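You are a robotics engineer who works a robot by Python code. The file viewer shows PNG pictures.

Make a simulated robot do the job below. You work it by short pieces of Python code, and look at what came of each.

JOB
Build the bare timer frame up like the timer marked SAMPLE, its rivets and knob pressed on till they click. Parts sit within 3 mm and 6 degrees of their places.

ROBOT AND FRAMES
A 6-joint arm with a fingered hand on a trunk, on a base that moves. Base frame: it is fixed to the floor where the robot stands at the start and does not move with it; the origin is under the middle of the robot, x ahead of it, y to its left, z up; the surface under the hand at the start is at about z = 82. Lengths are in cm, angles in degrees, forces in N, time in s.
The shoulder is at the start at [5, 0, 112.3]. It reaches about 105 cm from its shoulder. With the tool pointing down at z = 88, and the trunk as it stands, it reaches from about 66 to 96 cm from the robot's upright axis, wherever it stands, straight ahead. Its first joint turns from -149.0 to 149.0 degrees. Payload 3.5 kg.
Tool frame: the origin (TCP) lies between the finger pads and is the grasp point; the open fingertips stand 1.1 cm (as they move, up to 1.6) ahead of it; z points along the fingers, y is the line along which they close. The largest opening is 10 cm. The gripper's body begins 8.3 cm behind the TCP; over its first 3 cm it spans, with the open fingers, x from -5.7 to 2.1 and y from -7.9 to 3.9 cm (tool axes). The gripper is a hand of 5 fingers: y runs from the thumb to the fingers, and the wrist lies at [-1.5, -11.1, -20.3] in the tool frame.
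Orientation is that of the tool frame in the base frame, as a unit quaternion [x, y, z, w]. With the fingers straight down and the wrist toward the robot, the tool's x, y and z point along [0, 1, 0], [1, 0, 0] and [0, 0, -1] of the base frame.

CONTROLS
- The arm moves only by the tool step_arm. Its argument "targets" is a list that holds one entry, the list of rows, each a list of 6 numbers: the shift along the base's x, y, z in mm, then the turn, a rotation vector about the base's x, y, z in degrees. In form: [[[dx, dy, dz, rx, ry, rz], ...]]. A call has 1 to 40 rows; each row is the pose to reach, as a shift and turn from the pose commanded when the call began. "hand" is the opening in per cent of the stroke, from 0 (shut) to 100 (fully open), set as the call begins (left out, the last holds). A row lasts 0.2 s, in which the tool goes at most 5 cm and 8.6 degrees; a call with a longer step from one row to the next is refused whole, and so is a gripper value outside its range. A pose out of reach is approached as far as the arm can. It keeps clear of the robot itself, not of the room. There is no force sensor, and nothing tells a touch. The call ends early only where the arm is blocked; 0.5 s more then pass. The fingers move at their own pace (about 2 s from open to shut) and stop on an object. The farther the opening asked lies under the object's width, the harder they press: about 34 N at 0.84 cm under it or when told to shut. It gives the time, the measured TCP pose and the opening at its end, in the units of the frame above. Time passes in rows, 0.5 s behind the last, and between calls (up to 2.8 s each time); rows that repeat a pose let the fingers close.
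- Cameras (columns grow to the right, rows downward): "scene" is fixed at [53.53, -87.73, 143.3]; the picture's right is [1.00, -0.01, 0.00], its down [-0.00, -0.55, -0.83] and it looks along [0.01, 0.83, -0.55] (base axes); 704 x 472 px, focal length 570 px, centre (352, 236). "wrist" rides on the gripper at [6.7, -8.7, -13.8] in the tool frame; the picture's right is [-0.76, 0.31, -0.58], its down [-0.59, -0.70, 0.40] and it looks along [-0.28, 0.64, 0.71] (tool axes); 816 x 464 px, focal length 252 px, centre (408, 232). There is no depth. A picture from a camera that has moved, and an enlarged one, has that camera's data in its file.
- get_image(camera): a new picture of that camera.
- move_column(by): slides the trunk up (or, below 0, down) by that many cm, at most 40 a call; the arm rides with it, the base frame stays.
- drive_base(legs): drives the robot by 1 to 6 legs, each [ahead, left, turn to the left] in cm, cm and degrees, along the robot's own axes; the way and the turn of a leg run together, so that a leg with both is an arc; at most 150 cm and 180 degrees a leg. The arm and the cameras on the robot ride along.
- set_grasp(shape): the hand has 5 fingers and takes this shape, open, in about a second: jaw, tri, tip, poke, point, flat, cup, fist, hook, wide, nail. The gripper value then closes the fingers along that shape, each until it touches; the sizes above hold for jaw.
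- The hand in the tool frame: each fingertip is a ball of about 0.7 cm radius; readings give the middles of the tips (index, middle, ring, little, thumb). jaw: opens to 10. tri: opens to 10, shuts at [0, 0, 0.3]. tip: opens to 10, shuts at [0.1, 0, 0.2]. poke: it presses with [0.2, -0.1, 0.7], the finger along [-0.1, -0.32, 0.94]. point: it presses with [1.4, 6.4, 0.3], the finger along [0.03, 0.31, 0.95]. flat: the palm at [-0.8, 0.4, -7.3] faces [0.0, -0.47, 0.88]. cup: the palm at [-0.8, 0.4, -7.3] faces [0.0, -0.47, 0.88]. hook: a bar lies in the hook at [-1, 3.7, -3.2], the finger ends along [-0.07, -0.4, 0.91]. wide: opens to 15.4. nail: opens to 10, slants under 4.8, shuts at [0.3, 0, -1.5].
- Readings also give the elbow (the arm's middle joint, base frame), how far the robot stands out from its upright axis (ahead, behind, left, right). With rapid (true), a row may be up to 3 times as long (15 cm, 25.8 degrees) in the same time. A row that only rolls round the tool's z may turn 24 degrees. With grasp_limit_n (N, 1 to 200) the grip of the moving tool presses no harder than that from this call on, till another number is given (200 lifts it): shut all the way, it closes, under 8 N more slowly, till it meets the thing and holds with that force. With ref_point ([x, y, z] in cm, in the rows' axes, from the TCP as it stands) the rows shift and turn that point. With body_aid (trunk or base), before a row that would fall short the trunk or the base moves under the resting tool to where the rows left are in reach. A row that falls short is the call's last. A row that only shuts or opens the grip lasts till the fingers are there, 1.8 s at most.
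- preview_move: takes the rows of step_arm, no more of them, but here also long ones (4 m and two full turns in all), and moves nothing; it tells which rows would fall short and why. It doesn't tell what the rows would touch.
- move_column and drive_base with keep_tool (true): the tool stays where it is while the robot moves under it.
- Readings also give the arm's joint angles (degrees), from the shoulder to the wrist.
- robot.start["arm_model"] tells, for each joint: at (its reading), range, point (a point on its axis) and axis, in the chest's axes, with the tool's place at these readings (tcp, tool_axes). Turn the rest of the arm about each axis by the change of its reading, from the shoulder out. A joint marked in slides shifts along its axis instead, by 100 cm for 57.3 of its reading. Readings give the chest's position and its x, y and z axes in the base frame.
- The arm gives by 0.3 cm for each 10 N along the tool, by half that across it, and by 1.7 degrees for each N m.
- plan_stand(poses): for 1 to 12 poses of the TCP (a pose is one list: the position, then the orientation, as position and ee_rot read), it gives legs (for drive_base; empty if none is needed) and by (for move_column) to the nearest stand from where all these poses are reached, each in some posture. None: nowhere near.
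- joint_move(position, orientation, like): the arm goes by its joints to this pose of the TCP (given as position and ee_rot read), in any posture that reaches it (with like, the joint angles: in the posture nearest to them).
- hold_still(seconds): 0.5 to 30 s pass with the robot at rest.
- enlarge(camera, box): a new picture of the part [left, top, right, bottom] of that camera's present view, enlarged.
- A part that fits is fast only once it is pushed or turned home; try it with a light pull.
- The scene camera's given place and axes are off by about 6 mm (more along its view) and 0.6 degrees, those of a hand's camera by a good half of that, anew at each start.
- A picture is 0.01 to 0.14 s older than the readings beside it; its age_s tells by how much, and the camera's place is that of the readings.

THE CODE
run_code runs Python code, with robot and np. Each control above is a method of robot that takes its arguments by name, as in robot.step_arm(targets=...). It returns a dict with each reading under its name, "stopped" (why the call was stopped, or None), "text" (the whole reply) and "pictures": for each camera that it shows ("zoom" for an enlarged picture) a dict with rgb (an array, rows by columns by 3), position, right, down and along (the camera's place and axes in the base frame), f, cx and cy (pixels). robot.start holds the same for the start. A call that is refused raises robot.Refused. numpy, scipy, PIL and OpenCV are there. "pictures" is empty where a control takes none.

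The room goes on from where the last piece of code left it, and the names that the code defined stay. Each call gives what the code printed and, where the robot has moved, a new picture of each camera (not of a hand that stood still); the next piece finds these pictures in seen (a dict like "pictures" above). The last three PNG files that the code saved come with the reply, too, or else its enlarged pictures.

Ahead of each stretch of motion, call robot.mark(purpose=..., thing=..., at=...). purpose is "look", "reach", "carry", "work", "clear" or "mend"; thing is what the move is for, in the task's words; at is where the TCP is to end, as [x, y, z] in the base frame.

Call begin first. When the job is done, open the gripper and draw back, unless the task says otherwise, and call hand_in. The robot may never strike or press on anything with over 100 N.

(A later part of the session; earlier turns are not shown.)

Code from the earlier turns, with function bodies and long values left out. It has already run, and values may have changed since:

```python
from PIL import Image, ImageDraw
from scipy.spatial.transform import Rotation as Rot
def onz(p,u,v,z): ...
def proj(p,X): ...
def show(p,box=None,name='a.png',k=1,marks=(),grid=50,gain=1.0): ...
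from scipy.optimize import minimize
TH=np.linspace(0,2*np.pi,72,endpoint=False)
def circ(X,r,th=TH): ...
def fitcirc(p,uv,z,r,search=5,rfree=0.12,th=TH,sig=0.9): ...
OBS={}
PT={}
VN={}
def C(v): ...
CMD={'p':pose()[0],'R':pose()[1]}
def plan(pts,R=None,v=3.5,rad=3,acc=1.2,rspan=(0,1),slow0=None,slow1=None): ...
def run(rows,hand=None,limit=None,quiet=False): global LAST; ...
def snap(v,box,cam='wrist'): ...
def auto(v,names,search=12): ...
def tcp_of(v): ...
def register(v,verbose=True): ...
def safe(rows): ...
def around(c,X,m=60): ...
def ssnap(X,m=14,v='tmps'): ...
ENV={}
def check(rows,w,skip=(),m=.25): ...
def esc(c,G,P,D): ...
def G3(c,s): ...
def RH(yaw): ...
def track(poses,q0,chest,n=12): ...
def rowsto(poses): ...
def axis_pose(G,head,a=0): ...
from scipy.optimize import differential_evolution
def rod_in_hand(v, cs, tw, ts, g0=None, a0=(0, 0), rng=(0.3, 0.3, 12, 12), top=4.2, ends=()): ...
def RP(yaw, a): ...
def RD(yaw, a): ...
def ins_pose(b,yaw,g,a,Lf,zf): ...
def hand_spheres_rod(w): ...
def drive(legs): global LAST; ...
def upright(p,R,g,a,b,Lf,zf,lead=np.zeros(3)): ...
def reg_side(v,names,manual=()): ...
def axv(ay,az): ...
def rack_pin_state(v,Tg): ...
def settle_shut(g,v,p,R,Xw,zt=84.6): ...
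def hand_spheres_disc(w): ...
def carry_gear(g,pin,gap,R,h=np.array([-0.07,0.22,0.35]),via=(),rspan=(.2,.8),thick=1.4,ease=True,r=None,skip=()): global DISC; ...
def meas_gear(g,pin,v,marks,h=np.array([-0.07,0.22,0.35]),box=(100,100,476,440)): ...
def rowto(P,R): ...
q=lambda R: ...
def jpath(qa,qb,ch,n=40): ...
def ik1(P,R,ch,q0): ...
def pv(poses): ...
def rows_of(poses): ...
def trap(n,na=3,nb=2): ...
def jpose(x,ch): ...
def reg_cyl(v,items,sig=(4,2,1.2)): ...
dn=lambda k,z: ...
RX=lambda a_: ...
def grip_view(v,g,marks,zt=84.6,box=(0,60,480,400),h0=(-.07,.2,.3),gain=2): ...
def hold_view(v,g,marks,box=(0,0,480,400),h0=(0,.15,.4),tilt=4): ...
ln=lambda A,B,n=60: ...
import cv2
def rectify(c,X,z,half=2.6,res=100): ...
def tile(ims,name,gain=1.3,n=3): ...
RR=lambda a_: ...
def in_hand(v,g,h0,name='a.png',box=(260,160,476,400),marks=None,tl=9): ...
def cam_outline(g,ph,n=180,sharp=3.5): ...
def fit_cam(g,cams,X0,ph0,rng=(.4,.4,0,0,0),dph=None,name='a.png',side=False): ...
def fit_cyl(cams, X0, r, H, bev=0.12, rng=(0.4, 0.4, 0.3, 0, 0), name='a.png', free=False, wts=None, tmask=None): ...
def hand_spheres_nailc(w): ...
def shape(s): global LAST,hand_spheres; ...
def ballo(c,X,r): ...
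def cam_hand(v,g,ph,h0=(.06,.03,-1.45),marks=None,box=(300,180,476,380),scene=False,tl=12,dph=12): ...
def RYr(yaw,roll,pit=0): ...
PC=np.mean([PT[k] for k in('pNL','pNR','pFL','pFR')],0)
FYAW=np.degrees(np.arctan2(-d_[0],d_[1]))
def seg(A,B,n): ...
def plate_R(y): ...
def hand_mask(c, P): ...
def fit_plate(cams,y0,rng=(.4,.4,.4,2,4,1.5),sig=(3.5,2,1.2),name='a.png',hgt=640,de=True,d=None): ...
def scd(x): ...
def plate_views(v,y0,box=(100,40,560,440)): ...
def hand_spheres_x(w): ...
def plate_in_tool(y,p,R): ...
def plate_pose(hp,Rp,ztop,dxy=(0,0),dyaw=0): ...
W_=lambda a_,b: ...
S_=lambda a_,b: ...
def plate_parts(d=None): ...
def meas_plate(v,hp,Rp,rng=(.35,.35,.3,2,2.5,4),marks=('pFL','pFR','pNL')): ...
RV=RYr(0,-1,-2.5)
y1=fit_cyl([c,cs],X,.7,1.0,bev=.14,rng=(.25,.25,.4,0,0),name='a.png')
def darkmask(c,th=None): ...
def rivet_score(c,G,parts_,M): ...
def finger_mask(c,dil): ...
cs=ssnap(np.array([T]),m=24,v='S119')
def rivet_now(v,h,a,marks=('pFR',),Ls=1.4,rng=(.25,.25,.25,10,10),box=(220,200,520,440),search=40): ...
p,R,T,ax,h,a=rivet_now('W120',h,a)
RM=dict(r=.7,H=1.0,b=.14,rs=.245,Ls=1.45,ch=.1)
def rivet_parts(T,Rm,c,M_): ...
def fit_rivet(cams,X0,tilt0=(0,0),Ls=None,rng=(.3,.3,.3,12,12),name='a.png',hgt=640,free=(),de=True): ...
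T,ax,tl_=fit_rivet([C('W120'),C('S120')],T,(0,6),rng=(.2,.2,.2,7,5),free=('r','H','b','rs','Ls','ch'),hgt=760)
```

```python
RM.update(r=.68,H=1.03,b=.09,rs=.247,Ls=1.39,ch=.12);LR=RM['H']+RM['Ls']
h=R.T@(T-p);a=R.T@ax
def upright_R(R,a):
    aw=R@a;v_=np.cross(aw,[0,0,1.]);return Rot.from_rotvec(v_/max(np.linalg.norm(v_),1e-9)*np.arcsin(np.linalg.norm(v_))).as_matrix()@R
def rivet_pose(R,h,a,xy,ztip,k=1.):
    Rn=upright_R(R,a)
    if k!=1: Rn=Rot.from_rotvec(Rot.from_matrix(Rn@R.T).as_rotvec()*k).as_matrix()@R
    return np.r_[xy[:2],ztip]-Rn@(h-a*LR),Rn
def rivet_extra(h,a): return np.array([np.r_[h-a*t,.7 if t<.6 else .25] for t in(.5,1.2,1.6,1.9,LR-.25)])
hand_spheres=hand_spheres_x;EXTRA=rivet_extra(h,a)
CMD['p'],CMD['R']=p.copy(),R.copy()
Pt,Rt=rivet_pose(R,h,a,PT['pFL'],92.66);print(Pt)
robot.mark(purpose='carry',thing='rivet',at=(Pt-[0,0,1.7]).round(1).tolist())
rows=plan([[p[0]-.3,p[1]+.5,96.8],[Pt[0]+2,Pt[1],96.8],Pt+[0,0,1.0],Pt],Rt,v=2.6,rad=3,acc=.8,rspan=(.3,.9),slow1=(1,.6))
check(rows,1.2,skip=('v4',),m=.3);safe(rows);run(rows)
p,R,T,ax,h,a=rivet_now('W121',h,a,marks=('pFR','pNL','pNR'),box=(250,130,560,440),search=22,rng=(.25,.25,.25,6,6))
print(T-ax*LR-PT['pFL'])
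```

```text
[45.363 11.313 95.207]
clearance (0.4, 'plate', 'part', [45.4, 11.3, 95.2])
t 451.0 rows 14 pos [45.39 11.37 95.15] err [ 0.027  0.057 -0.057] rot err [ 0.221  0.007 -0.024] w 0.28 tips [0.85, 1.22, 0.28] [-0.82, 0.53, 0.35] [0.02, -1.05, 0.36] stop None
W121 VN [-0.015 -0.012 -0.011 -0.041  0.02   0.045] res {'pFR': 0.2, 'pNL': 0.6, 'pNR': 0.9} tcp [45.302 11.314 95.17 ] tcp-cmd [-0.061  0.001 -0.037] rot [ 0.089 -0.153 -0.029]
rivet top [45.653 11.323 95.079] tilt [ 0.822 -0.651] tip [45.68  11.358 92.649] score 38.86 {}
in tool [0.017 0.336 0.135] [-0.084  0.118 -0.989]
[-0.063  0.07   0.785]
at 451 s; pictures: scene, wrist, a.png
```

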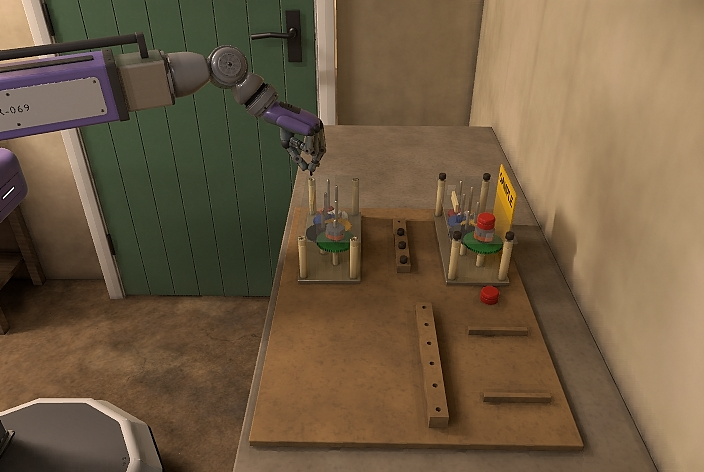

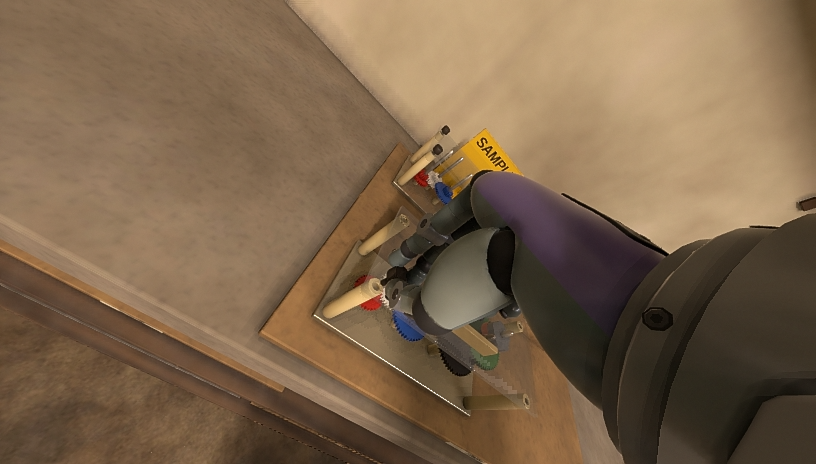

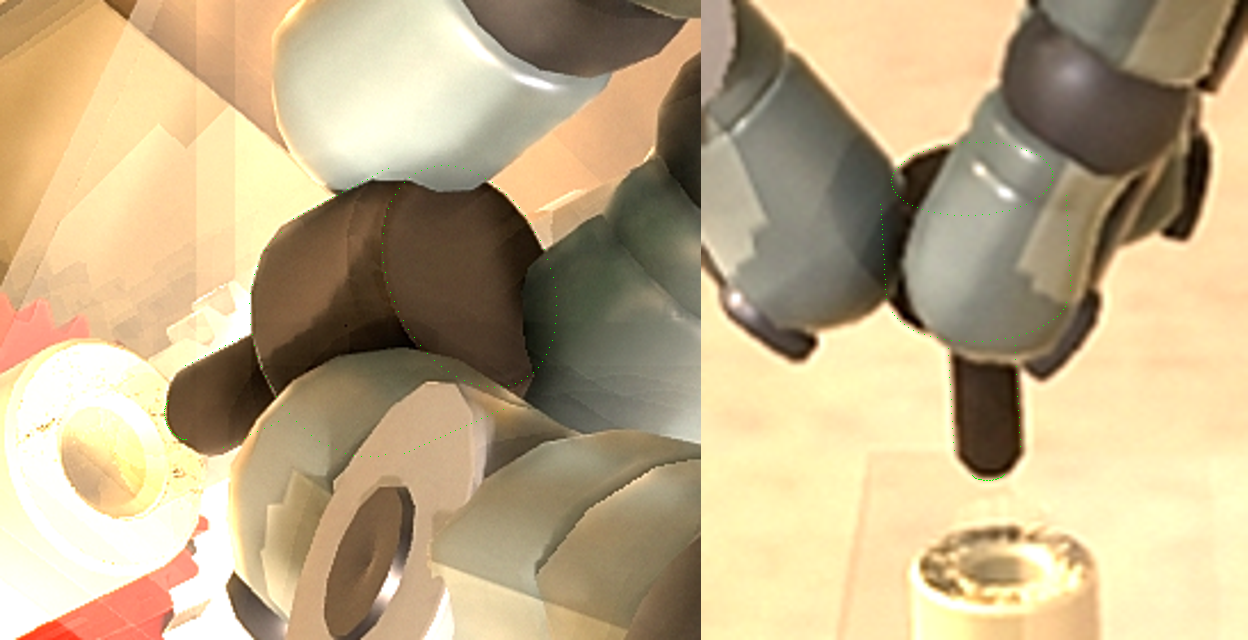

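```python
auto('W121',['pFL'],search=10);register('W121');p,R=tcp_of('W121')
T,ax,tl_=fit_rivet([C('W121'),C('S121')],T,tl_,rng=(.1,.1,.1,2,2),de=False);h=R.T@(T-p);a=R.T@ax;print(T-ax*LR-PT['pFL'])
CMD['p'],CMD['R']=p.copy(),R.copy()
poses=[rivet_pose(R,h,a,PT['pFL'],z,.7) for z in(92.55,92.3,92.0,91.7,91.4,91.15)]
rows=rows_of(poses);print(rows[0],rows[-1]);safe(rows);run(rows)
p,R,T,ax,h,a=rivet_now('W122',h,a,marks=('pFR','pNL','pNR'),box=(250,130,560,440),search=22,rng=(.2,.2,.35,5,5))
print(T-ax*LR-PT['pFL'])
show(C('S122'),None,'b.png',k=2.5,gain=1.3,grid=0)
```

```text
W121 VN [ 0.007 -0.002 -0.    -0.026 -0.02   0.048] res {'pFR': 1.7, 'pNL': 1.1, 'pNR': 0.7, 'pFL': 1.6} tcp [45.317 11.281 95.168] tcp-cmd [-0.047 -0.032 -0.039] rot [ 0.112 -0.143 -0.018]
rivet top [45.783 11.161 95.077] tilt [4.254 2.745] tip [45.667 11.341 92.667] score 35.76 {}
[-0.076  0.053  0.793]
[-0.074  0.769 -1.303 -2.978 -1.921  0.   ] [ -0.074   0.769 -15.303  -2.978  -1.921   0.   ]
t 452.5 rows 6 pos [45.33 11.38 93.65] err [0.021 0.022 0.013] rot err [0.076 0.033 0.033] w 0.33 tips [0.92, 1.21, 0.29] [-0.82, 0.53, 0.35] [0.02, -1.05, 0.36] stop None
W122 VN [-0.017 -0.019  0.004 -0.002  0.032  0.01 ] res {'pFR': 0.4, 'pNL': 0.7, 'pNR': 1.5} tcp [45.29  11.367 93.627] tcp-cmd [-0.019  0.01  -0.01 ] rot [ 0.04   0.104 -0.085]
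rivet top [45.691 11.343 93.546] tilt [ 0.459 -1.367] tip [45.749 11.362 91.117] score 18.92 {}
in tool [-0.012  0.382  0.147] [-0.129  0.137 -0.982]
[ 0.006  0.074 -0.747]
at 453 s; pictures: scene, wrist, a.png, b.png
```

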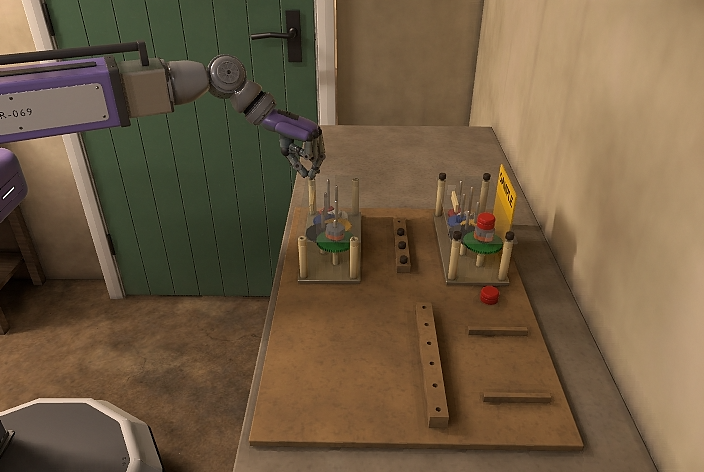

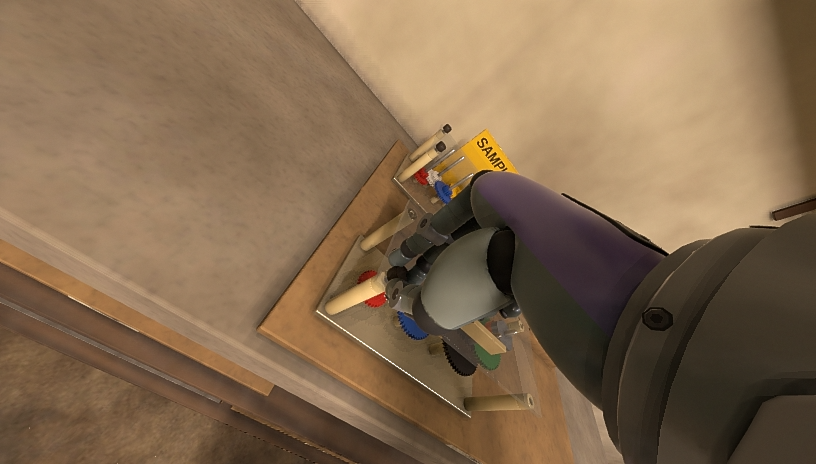

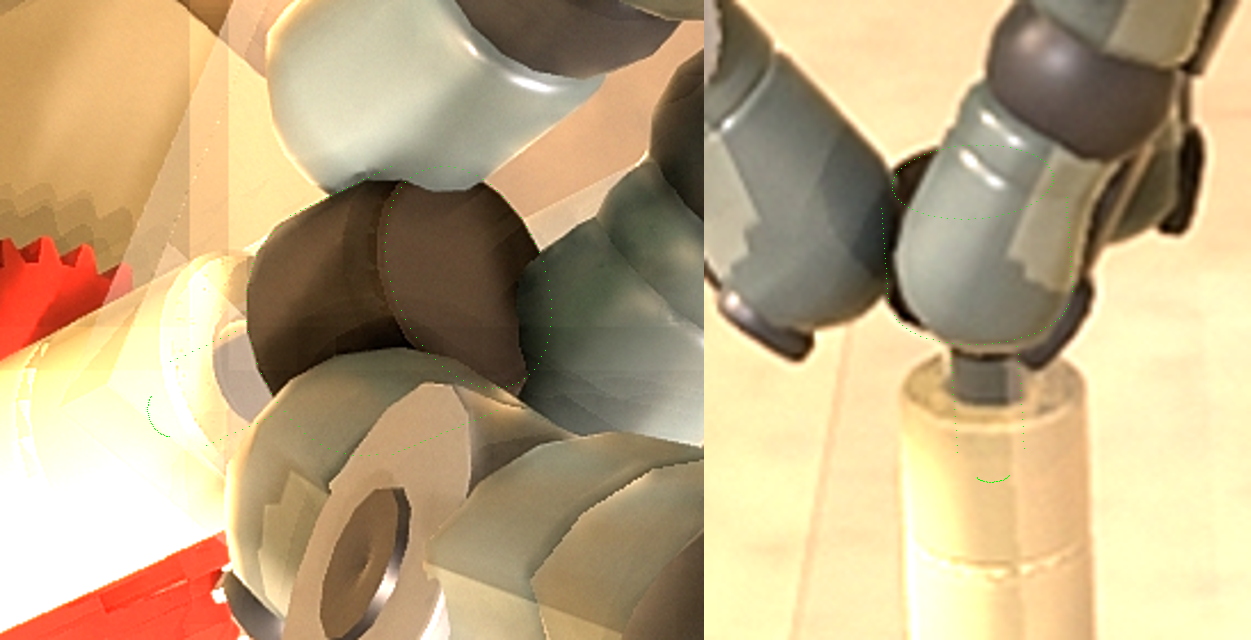

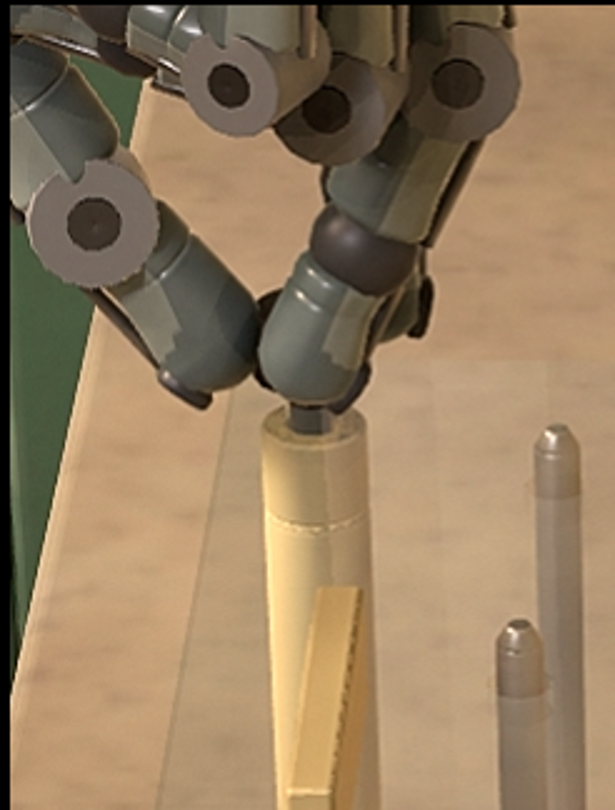

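```python
robot.mark(purpose='work',thing='rivet',at=(CMD['p']-[0,0,.3]).round(2).tolist())
run([[0,0,-1.5,0,0,0],[0,0,-3.5,0,0,0],[0,0,-6,0,0,0],[0,0,-8.5,0,0,0]],limit=20)
p,R,T,ax,h,a=rivet_now('W123',h,a,marks=('pFR','pNL','pNR'),box=(250,130,560,440),search=22,rng=(.3,.3,.5,5,5))
print(T-PT['pFL'])
show(C('S123'),None,'b.png',k=2.5,gain=1.3,grid=0)
```

```text
t 453.8 rows 4 pos [45.43 11.15 93.28] err [ 0.121 -0.208  0.493] rot err [ 0.009 -0.218 -0.12 ] w 0.0 tips [1.08, 1.06, 0.31] [-0.84, 0.31, 0.34] [0.01, -0.71, 0.21] stop None
W123 VN [ 0.058 -0.008  0.01   0.078  0.024 -0.082] res {'pFR': 0.5, 'pNL': 0.6, 'pNR': 0.2} tcp [45.247 11.241 93.316] tcp-cmd [-0.063 -0.116  0.529] rot [ 0.044 -0.064 -0.132]
rivet top [45.792 11.265 92.735] tilt [5.671 3.461] tip [45.645 11.505 90.322] score 18.07 {}
in tool [0.098 0.443 0.655] [-0.217  0.22  -0.951]
[ 0.048 -0.023  0.861]
at 454 s; pictures: scene, wrist, a.png, b.png
```

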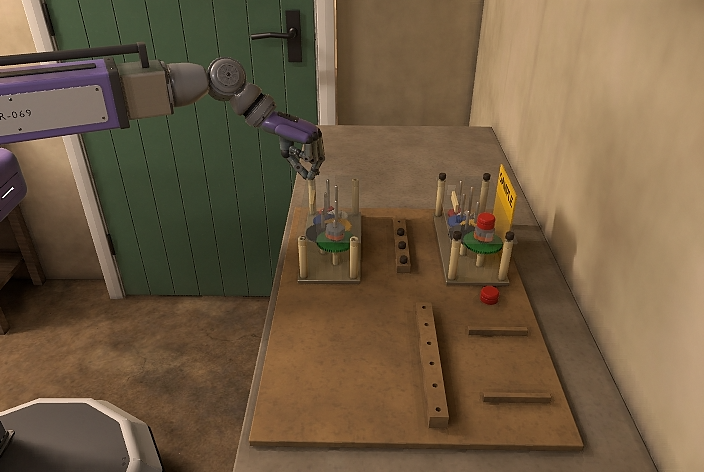

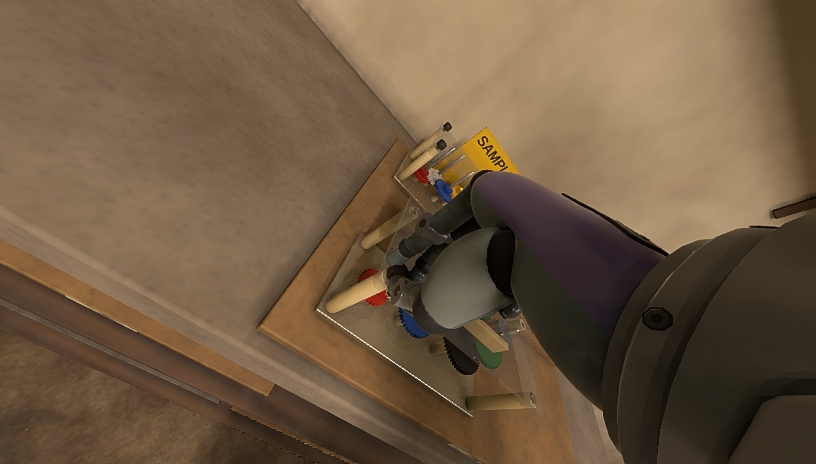

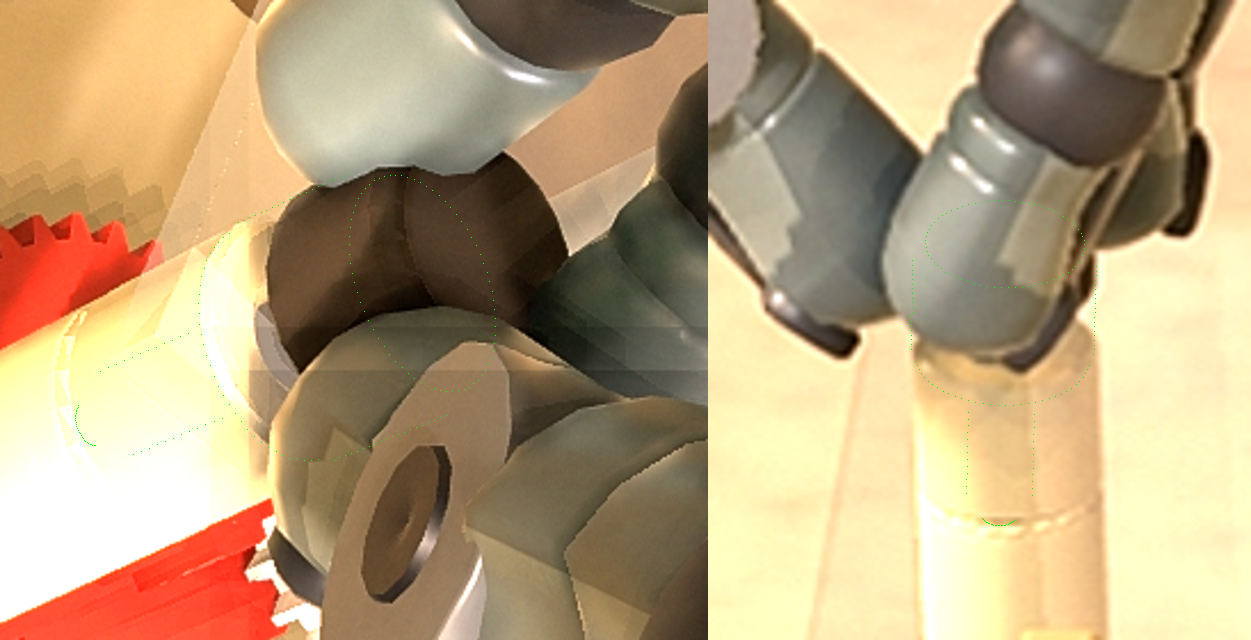

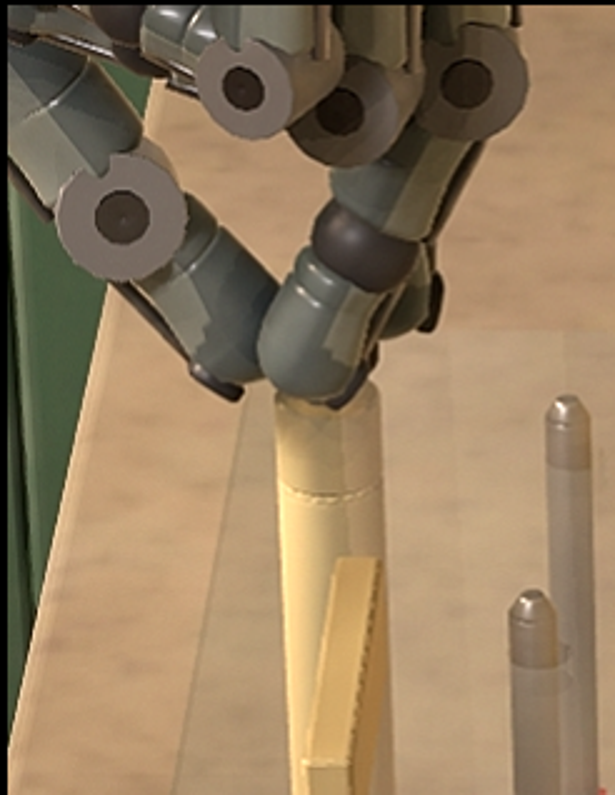

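```python
def head_z(cams,xy,z0=93.3,dz=.5,dxy=.1,name='a.png',hgt=600,tilt=0):
    X0=np.r_[xy[:2],z0];cams=[around(c,np.vstack([circ(X0,1.2),circ(X0-[0,0,2],.9)]),25) for c in cams]
    Ms=[finger_mask(c,4 if c['cam']=='wrist' else 2) for c in cams]
    def PT_(x,c):
        Rm=Rot.from_rotvec(np.radians([x[3],x[4],0])).as_matrix();ps=rivet_parts(X0+x[:3],Rm,c,RM);return [q_ for i,q_ in enumerate(ps) if i<2 or q_[2]==.5]
    def sc(x,Gs): return -sum(rivet_score(c,G,PT_(x,c),M) for c,G,M in zip(cams,Gs,Ms))
    Gs=[G3(c,1.4 if c['cam']=='wrist' else .9) for c in cams]
    r=differential_evolution(sc,[(-r_-1e-6,r_+1e-6) for r_ in(dxy,dxy,dz,tilt,tilt)],args=(Gs,),seed=2,tol=1e-3,popsize=20,maxiter=100,polish=False,recombination=.9);x=r.x
    ims=[show(c,None,None,k=hgt/c['rgb'].shape[0],gain=1.5,grid=0,marks=[proj(c,P) for P,D,w in PT_(x,c) if len(P)>1]) for c in cams]
    I=Image.new('RGB',(sum(i.width for i in ims),hgt));x_=0
    for i in ims: I.paste(i,(x_,0));x_+=i.width
    I.save(name);print('head top',X0+x[:3],'off',x[:2],'tilt',x[3:],'score',round(-r.fun,1));return X0+x[:3]
head_z([C('W123')],PT['pFL'],dxy=.06,name='a.png')
head_z([C('W122')],PT['pFL'],dxy=.06,name='b.png')
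for v,k in(('W95','spNL'),('W95','spNR'),('S100','spNL'),('S100','spNR')): head_z([C(v)],ENV[k][1],dxy=.0,name='c.png')
head_z([C('W95'),C('S100')],ENV['spNL'][1],dxy=.3,name='c.png')
```

```text
head top [45.803 11.312 93.267] off [0.06  0.024] tilt [-0. -0.] score 5.2
head top [45.69  11.348 93.542] off [-0.053  0.06 ] tilt [0. 0.] score 6.5
head top [ 70.663 -10.301  93.4  ] off [0. 0.] tilt [-0.  0.] score 5.5
head top [ 79.257 -10.511  93.377] off [-0.  0.] tilt [0. 0.] score 12.0
head top [ 70.663 -10.301  93.343] off [ 0. -0.] tilt [-0. -0.] score 9.3
head top [ 79.257 -10.511  93.332] off [ 0. -0.] tilt [ 0. -0.] score 9.0
head top [ 70.743 -10.259  93.356] off [0.08  0.042] tilt [ 0. -0.] score 21.3
at 454 s; pictures: a.png, b.png, c.png
```

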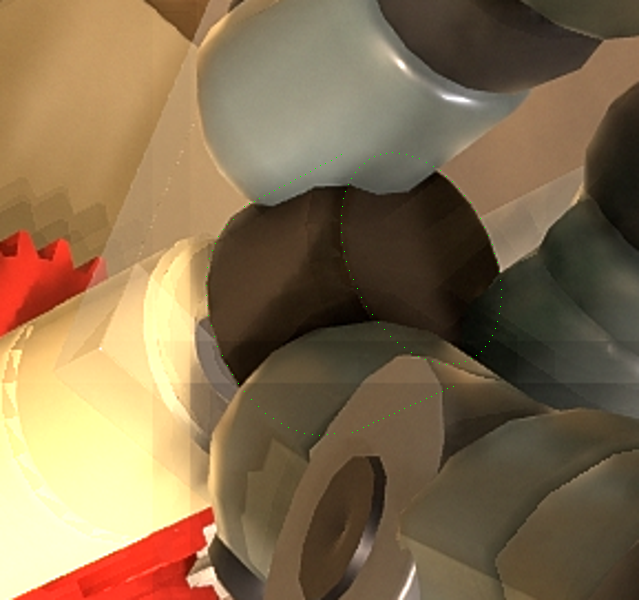

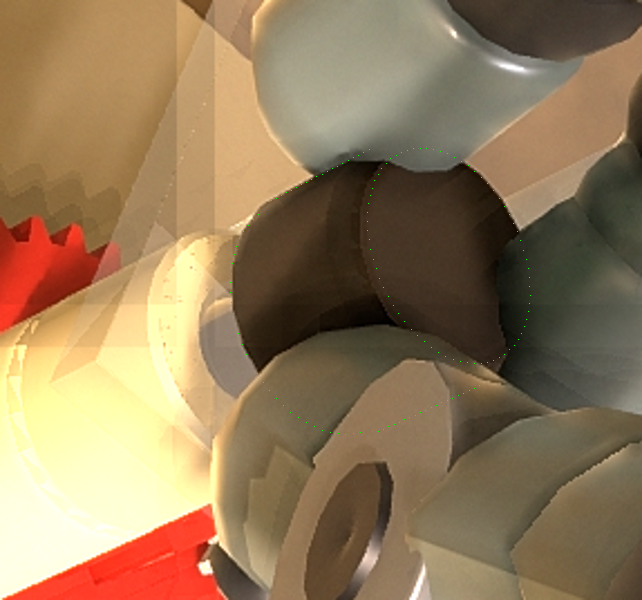

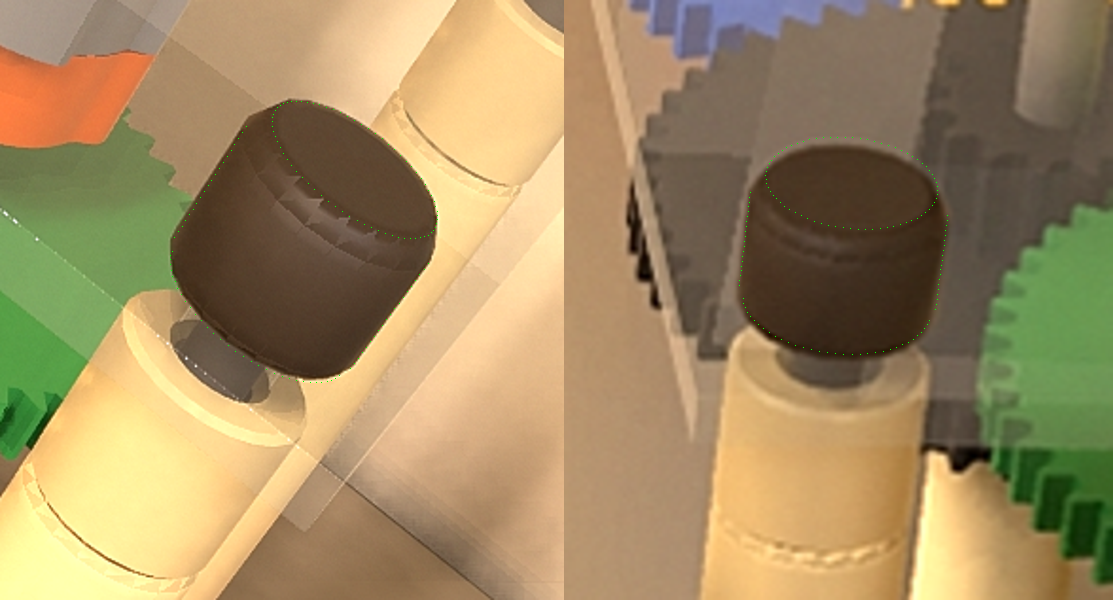

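```python
robot.mark(purpose='work',thing='rivet',at=(CMD['p']+[0,0,.85]).round(2).tolist())
run([[0,-.5,3,0,0,0],[0,-.7,6,0,0,0],[0,-.7,9,0,0,0]])
def wlook(v,marks,box=(250,130,560,440),search=22):
    snap(v,list(box));VN.pop(v,None)
    for k in [k for k in OBS if k[0]==v]: del OBS[k]
    auto(v,list(marks),search=search);register(v);return tcp_of(v)
p,R=wlook('W124',('pFR','pNL','pNR'))
X=head_z([C('W124')],PT['pFL'],dxy=.06,name='a.png');print(R.T@(X-p))
cs=ssnap(np.array([PT['pFL']+[0,0,2],PT['pFL']-[0,0,1]]),m=16,v='S124');show(cs,None,'b.png',k=3,gain=1.3,grid=0)
```

```text
t 455.0 rows 3 pos [45.35 11.42 93.71] err [0.041 0.132 0.023] rot err [0.076 0.033 0.033] w 0.26 tips [0.31, 1.58, 0.36] [-1.01, -0.34, 0.1] [0.41, -0.64, 0.27] stop None
W124 VN [-0.062  0.06   0.04  -0.061 -0.069 -0.023] res {'pFR': 1.4, 'pNL': 2.1, 'pNR': 2.3} tcp [45.213 11.37  93.696] tcp-cmd [-0.096  0.083  0.009] rot [-0.06   0.168  0.092]
head top [45.803 11.312 93.771] off [0.06  0.024] tilt [ 0. -0.] score 6.7
[-0.064  0.594  0.028]
at 455 s; pictures: scene, wrist, a.png, b.png
```

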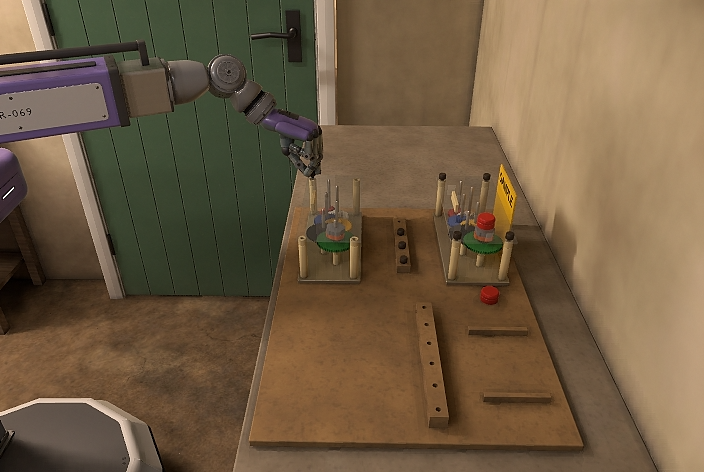

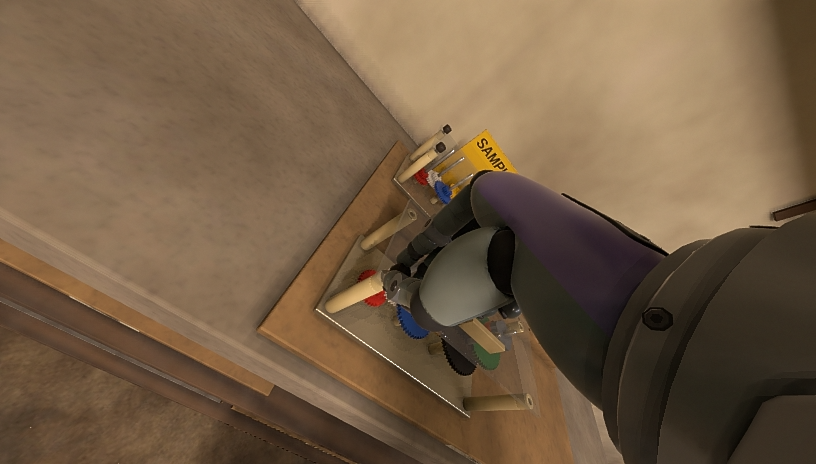

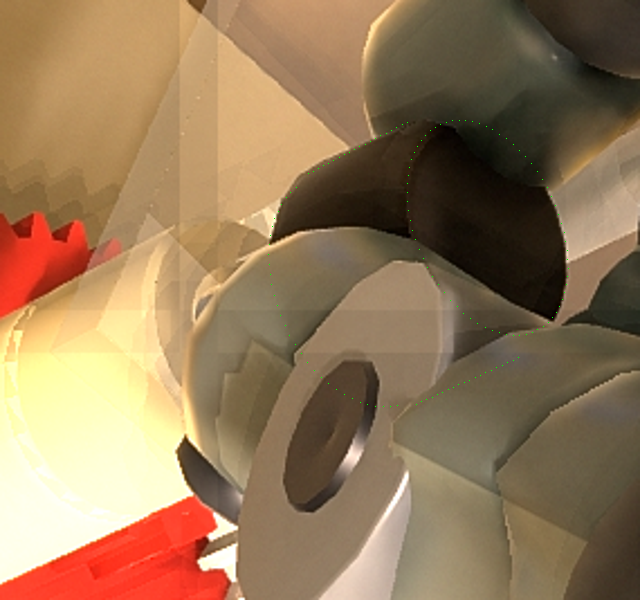

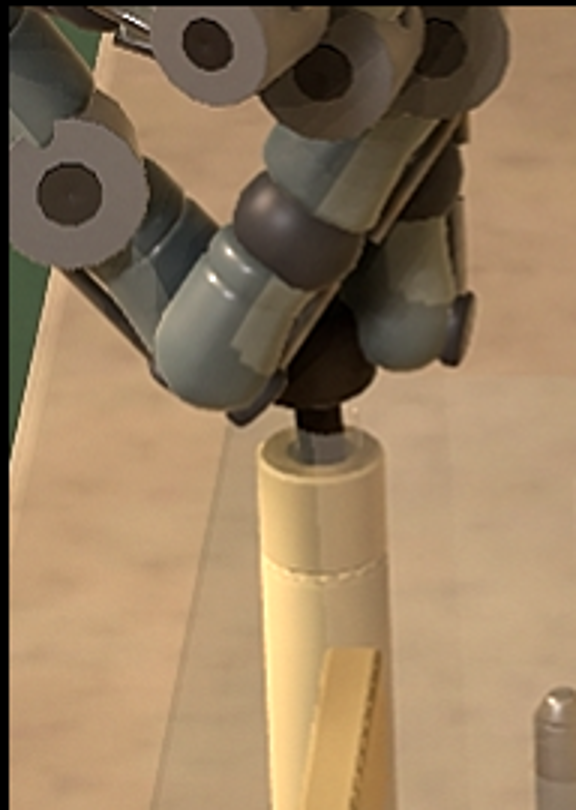

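```python
EXTRA=None
CMD['p'],CMD['R']=p.copy(),R.copy()
HC=np.array([-.05,.1,.3])
def over(k,z,R_=None):
    R_=RV if R_ is None else R_
    P=PT[k]-R_@HC;return np.r_[P[:2],z]
Pu=over('pFL',94.75)
robot.mark(purpose='mend',thing='rivet',at=Pu.round(2).tolist())
run([[0,0,-2,0,0,0]],quiet=True)
P0=CMD['p'].copy()
rows=rows_of([(P0,CMD['R']),(P0,CMD['R']),(P0+(Pu-P0)*[.3,.3,.4],CMD['R']),(P0+(Pu-P0)*[.8,.8,.8],RYr(0,0,-3.5)),(Pu,RV)])
safe(rows);run(rows,hand=22,limit=30)
p,R=wlook('W125',('pFR','pNL','pNR'))
cs=ssnap(np.array([PT['pFL']+[0,0,2],PT['pFL']-[0,0,1]]),m=16,v='S125')
X=head_z([C('W125'),cs],PT['pFL'],dxy=.2,tilt=5,name='a.png');print(R.T@(X-p))
```

```text
Traceback (most recent call last):
  File "code282", line 12, in <module>
    safe(rows);run(rows,hand=22,limit=30)
               ~~~^^^^^^^^^^^^^^^^^^^^^^^
  File "code12", line 38, in run
    r=robot.step_arm(targets=[np.round(rows,3).tolist()],**kw);LAST=r
Refused: row 4 steps farther than a row can; nothing moved
at 456 s; pictures: scene, wrist
```

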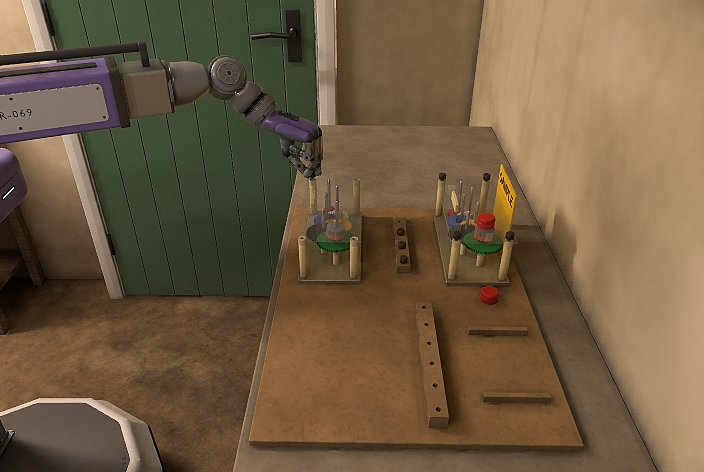

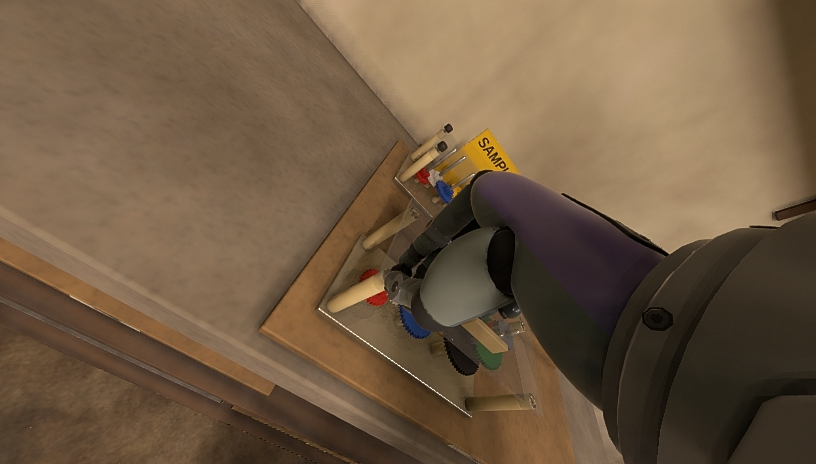

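```python
rv=rowto(Pu,RV);print(rv)
rows=np.array([rv*f_ for f_ in(0,0,.25,.65,1.)])
safe(rows);run(rows,hand=22,limit=30)
p,R=wlook('W125',('pFR','pNL','pNR'))
cs=ssnap(np.array([PT['pFL']+[0,0,2],PT['pFL']-[0,0,1]]),m=16,v='S125')
X=head_z([C('W125'),cs],PT['pFL'],dxy=.2,tilt=5,name='a.png');print(R.T@(X-p))
```

```text
[ 4.171 -0.271 12.54   6.032  6.704 -0.227]
t 458.2 rows 5 pos [45.8  11.15 94.75] err [ 0.17  -0.193  0.   ] rot err [ 0.103 -0.174  0.225] w 2.32 tips [0.91, 1.79, 0.46] [-0.89, 1.79, 0.37] [-0.01, -1.96, 0.28] stop None
W125 VN [-0.129  0.001  0.085 -0.072 -0.019 -0.072] res {'pFR': 3.5, 'pNL': 1.4, 'pNR': 34.8} tcp [45.66  11.243 94.693] tcp-cmd [ 0.03  -0.1   -0.057] rot [-0.255  0.002  0.086]
head top [45.913 11.414 93.41 ] off [0.17  0.126] tilt [-0.404 -1.085] score 29.9
[0.199 0.197 1.288]
at 458 s; pictures: scene, wrist, a.png
```

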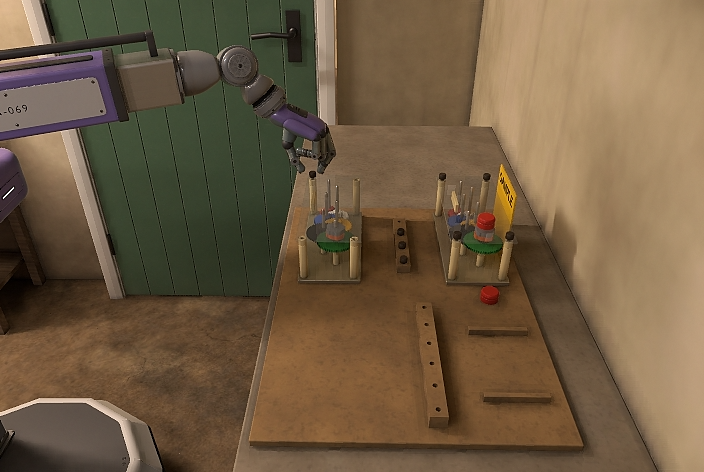

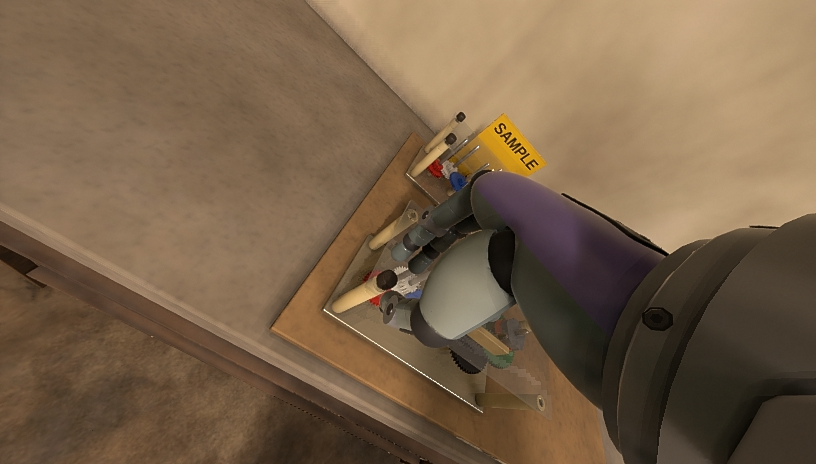

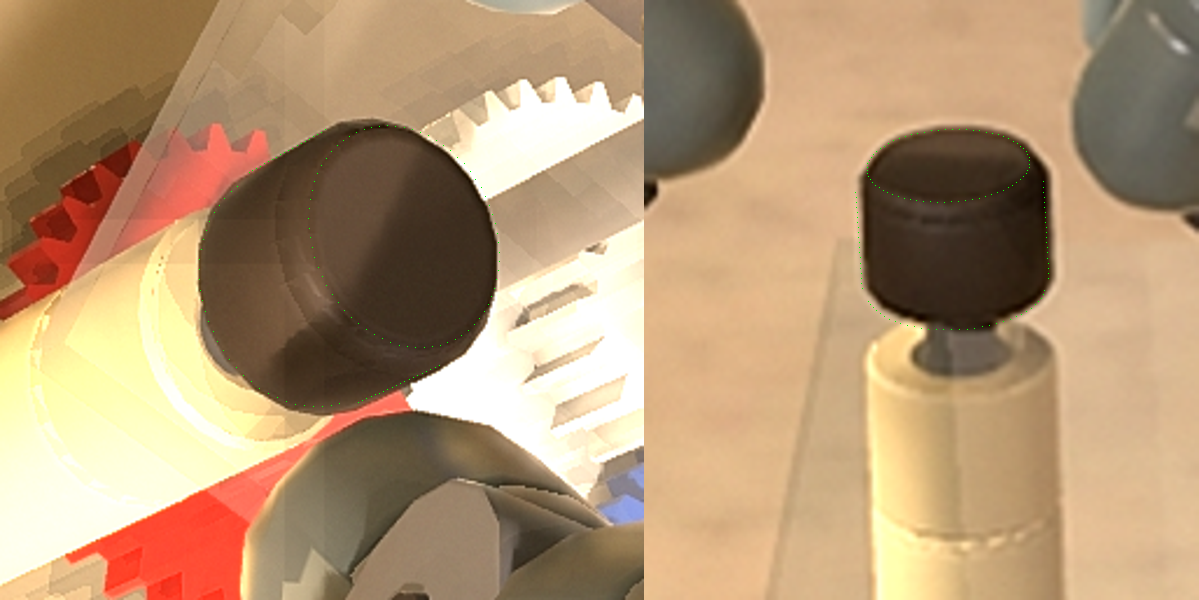

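```python
cs=ssnap(np.array([[a_,b,z] for a_ in(-6.5,6.5) for b in(-13,12.5) for z in(-9,1.5)])+np.r_[PC[:2],92.26],m=4,v='S125b')
mk=[proj(cs,circ(PT[k],.68)) for k in('pFL','pFR','pNL','pNR')]+[proj(cs,circ(np.r_[PT[k][:2],84.1],.7)) for k in('pFL','pFR','pNL','pNR')]
show(cs,None,'a.png',k=1.8,gain=1.3,grid=0,marks=mk)
c0=C('S116b');show(c0,None,'b.png',k=1.8,gain=1.3,grid=0,marks=[proj(c0,circ(PT[k],.68)) for k in('pFL','pFR','pNL','pNR')])
for v in('S116b','S125b'):
    c_=C(v)
    for k in('pFR','pNL','pNR'):
        u,rr=fitcirc(c_,proj(c_,PT[k]),PT[k][2],.68,search=10,rfree=.05);print(v,k,onz(c_,*u,PT[k][2])-PT[k],round(rr,2))
```

```text
S116b pFR [-0.027 -0.021  0.   ] 0.68
S116b pNL [0.104 0.342 0.   ] 0.65
S116b pNR [ 0.014 -0.016  0.   ] 0.7
S125b pFR [ 0.171 -0.05   0.   ] 0.71
S125b pNL [0.156 0.404 0.   ] 0.65
S125b pNR [ 0.023 -0.018  0.   ] 0.7
at 458 s; pictures: a.png, b.png
```

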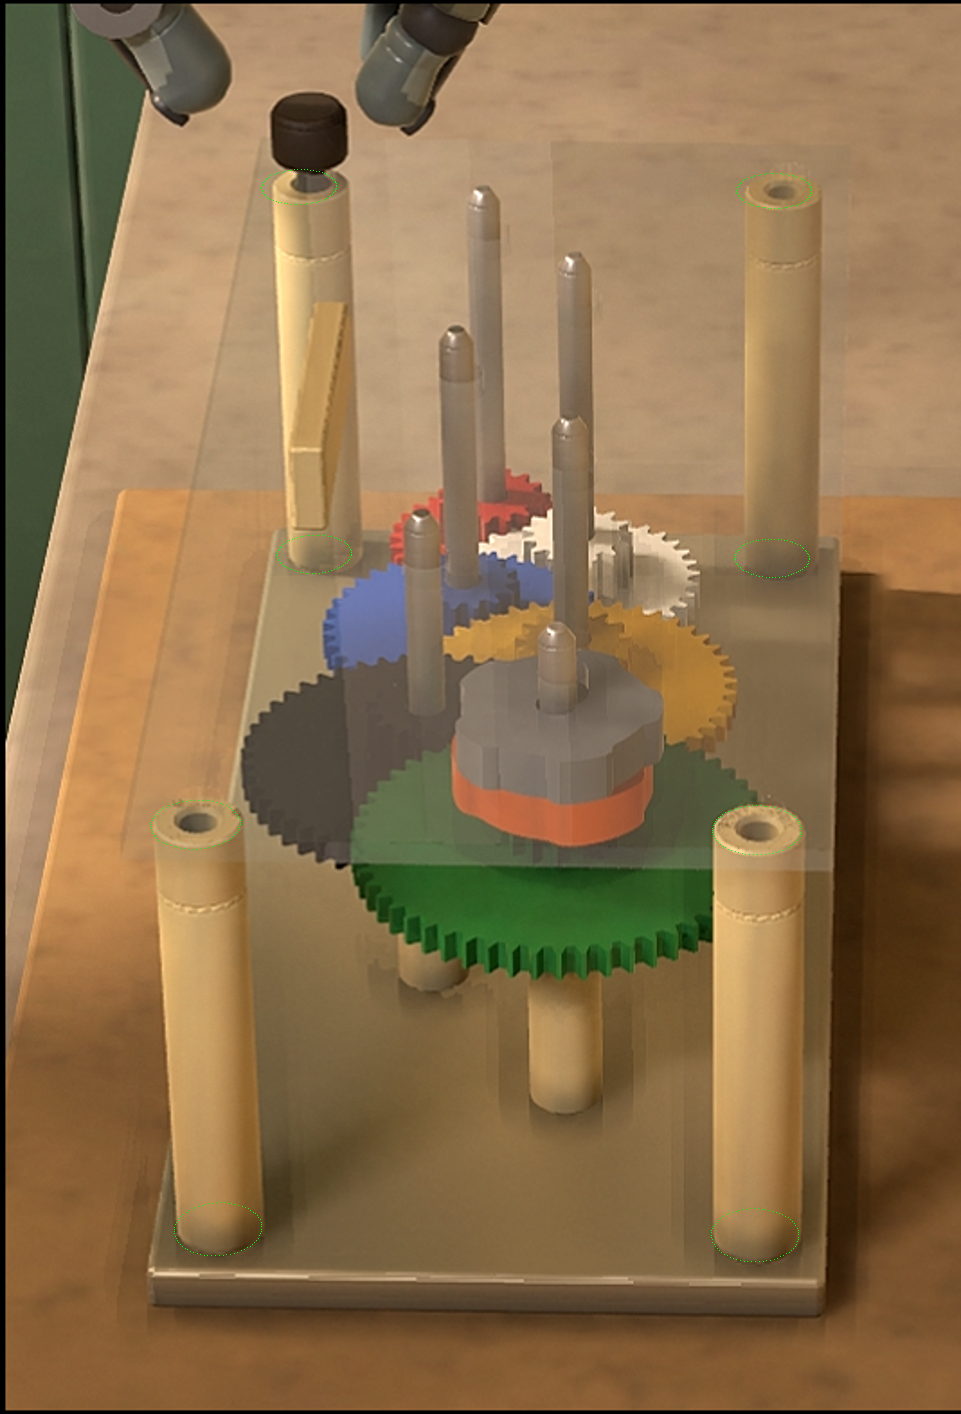

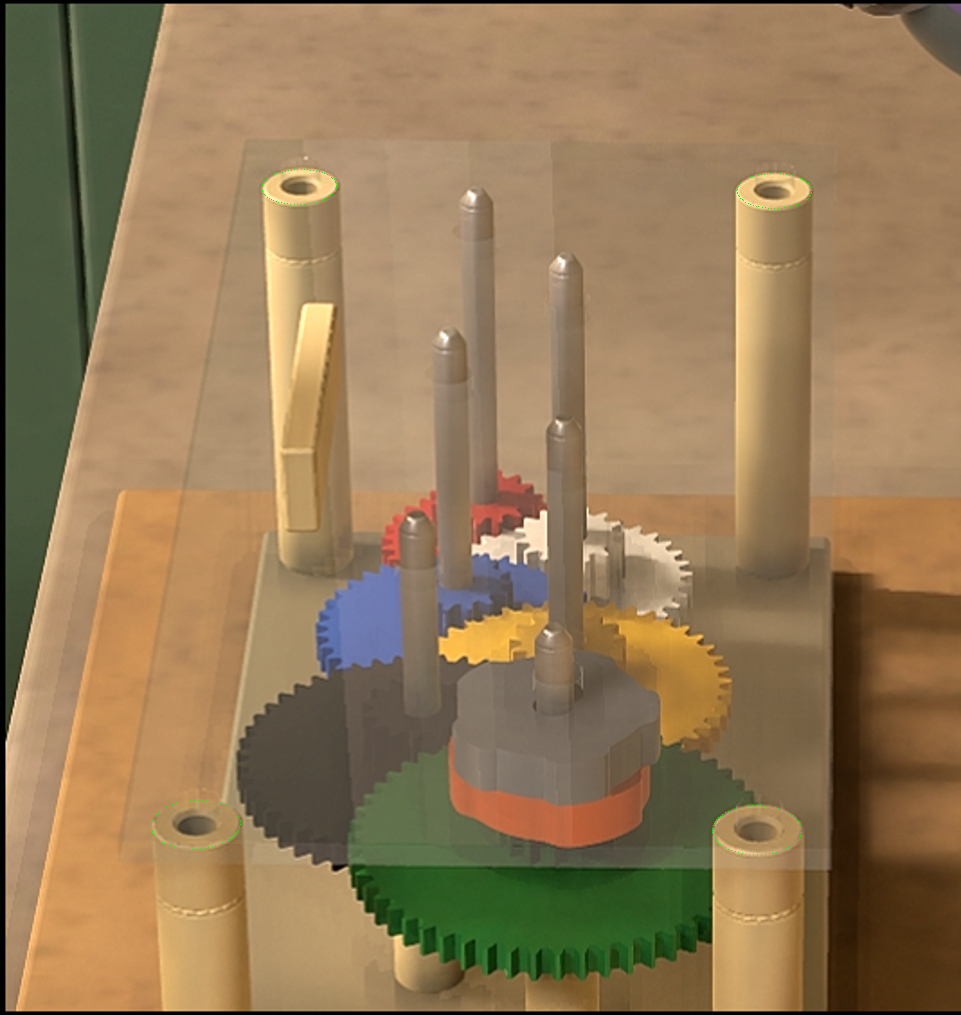

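```python
FK=['pFL','pFR','pNL','pNR','b1','b2','b3','b4','b5','b6'];PT0={k:PT[k].copy() for k in FK};PC0=np.array(PC[:2]).copy();FYAW0=FYAW
def fxf(X,x):
    X=np.array(X,float);c_,s_=np.cos(np.radians(x[2])),np.sin(np.radians(x[2]));d=X[...,:2]-PC0
    X[...,0]=PC0[0]+x[0]+c_*d[...,0]-s_*d[...,1];X[...,1]=PC0[1]+x[1]+s_*d[...,0]+c_*d[...,1];return X
FBOX=np.array([[a_,b,z] for a_ in(-6.5,6.5) for b in(-13,12.5) for z in(-9,1.5)])+np.r_[PC0,92.26]
def frame_edges(c,x):
    P=[];D=[];Dc=np.c_[-np.sin(TH),np.cos(TH),0*TH];L=circ([0,0,0],1)
    for k in('pFL','pFR','pNL','pNR'):
        T=fxf(PT0[k],x);d=(c['position']-T)[:2];d/=np.linalg.norm(d);n=np.array([-d[1],d[0]]);near=L[:,:2]@d>.2
        zz=np.linspace(84.4,90.3,40)
        for s in(1,-1): P.append(np.c_[np.tile(T[:2]+s*.7*n,(40,1)),zz]);D.append(np.tile([0,0,1.],(40,1)))
        for z,r_ in((84.1,.7),(90.62,.7)): P.append((L*r_+np.r_[T[:2],z])[near][::2]);D.append(Dc[near][::2])
    return np.vstack(P),np.vstack(D)
def frame_fit(c,x0,rng=(.4,.4,1.5)):
    def sc(x,G): P,D=frame_edges(c,x);return -np.minimum(esc(c,G,P,D),4).mean()
    G=G3(c,1.6);x=differential_evolution(sc,[(a_-r_,a_+r_) for a_,r_ in zip(x0,rng)],args=(G,),seed=1,tol=1e-3,popsize=15,maxiter=60,polish=False).x
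    G=G3(c,.9);return minimize(sc,x,args=(G,),method='Nelder-Mead',options=dict(initial_simplex=np.vstack([x,x+np.diag([.02,.02,.1])]),xatol=1e-3,fatol=1e-5)).x
xa=frame_fit(C('S116b'),np.zeros(3));xb=frame_fit(C('S125b'),np.zeros(3));print(xa,xb,xb-xa)
show(C('S125b'),None,'a.png',k=1.6,gain=1.2,grid=0,marks=[proj(C('S125b'),frame_edges(C('S125b'),xb)[0])])
```

```text
[0.01  0.214 0.06 ] [ 0.104  0.228 -0.347] [ 0.094  0.014 -0.407]
at 458 s; pictures: a.png
```

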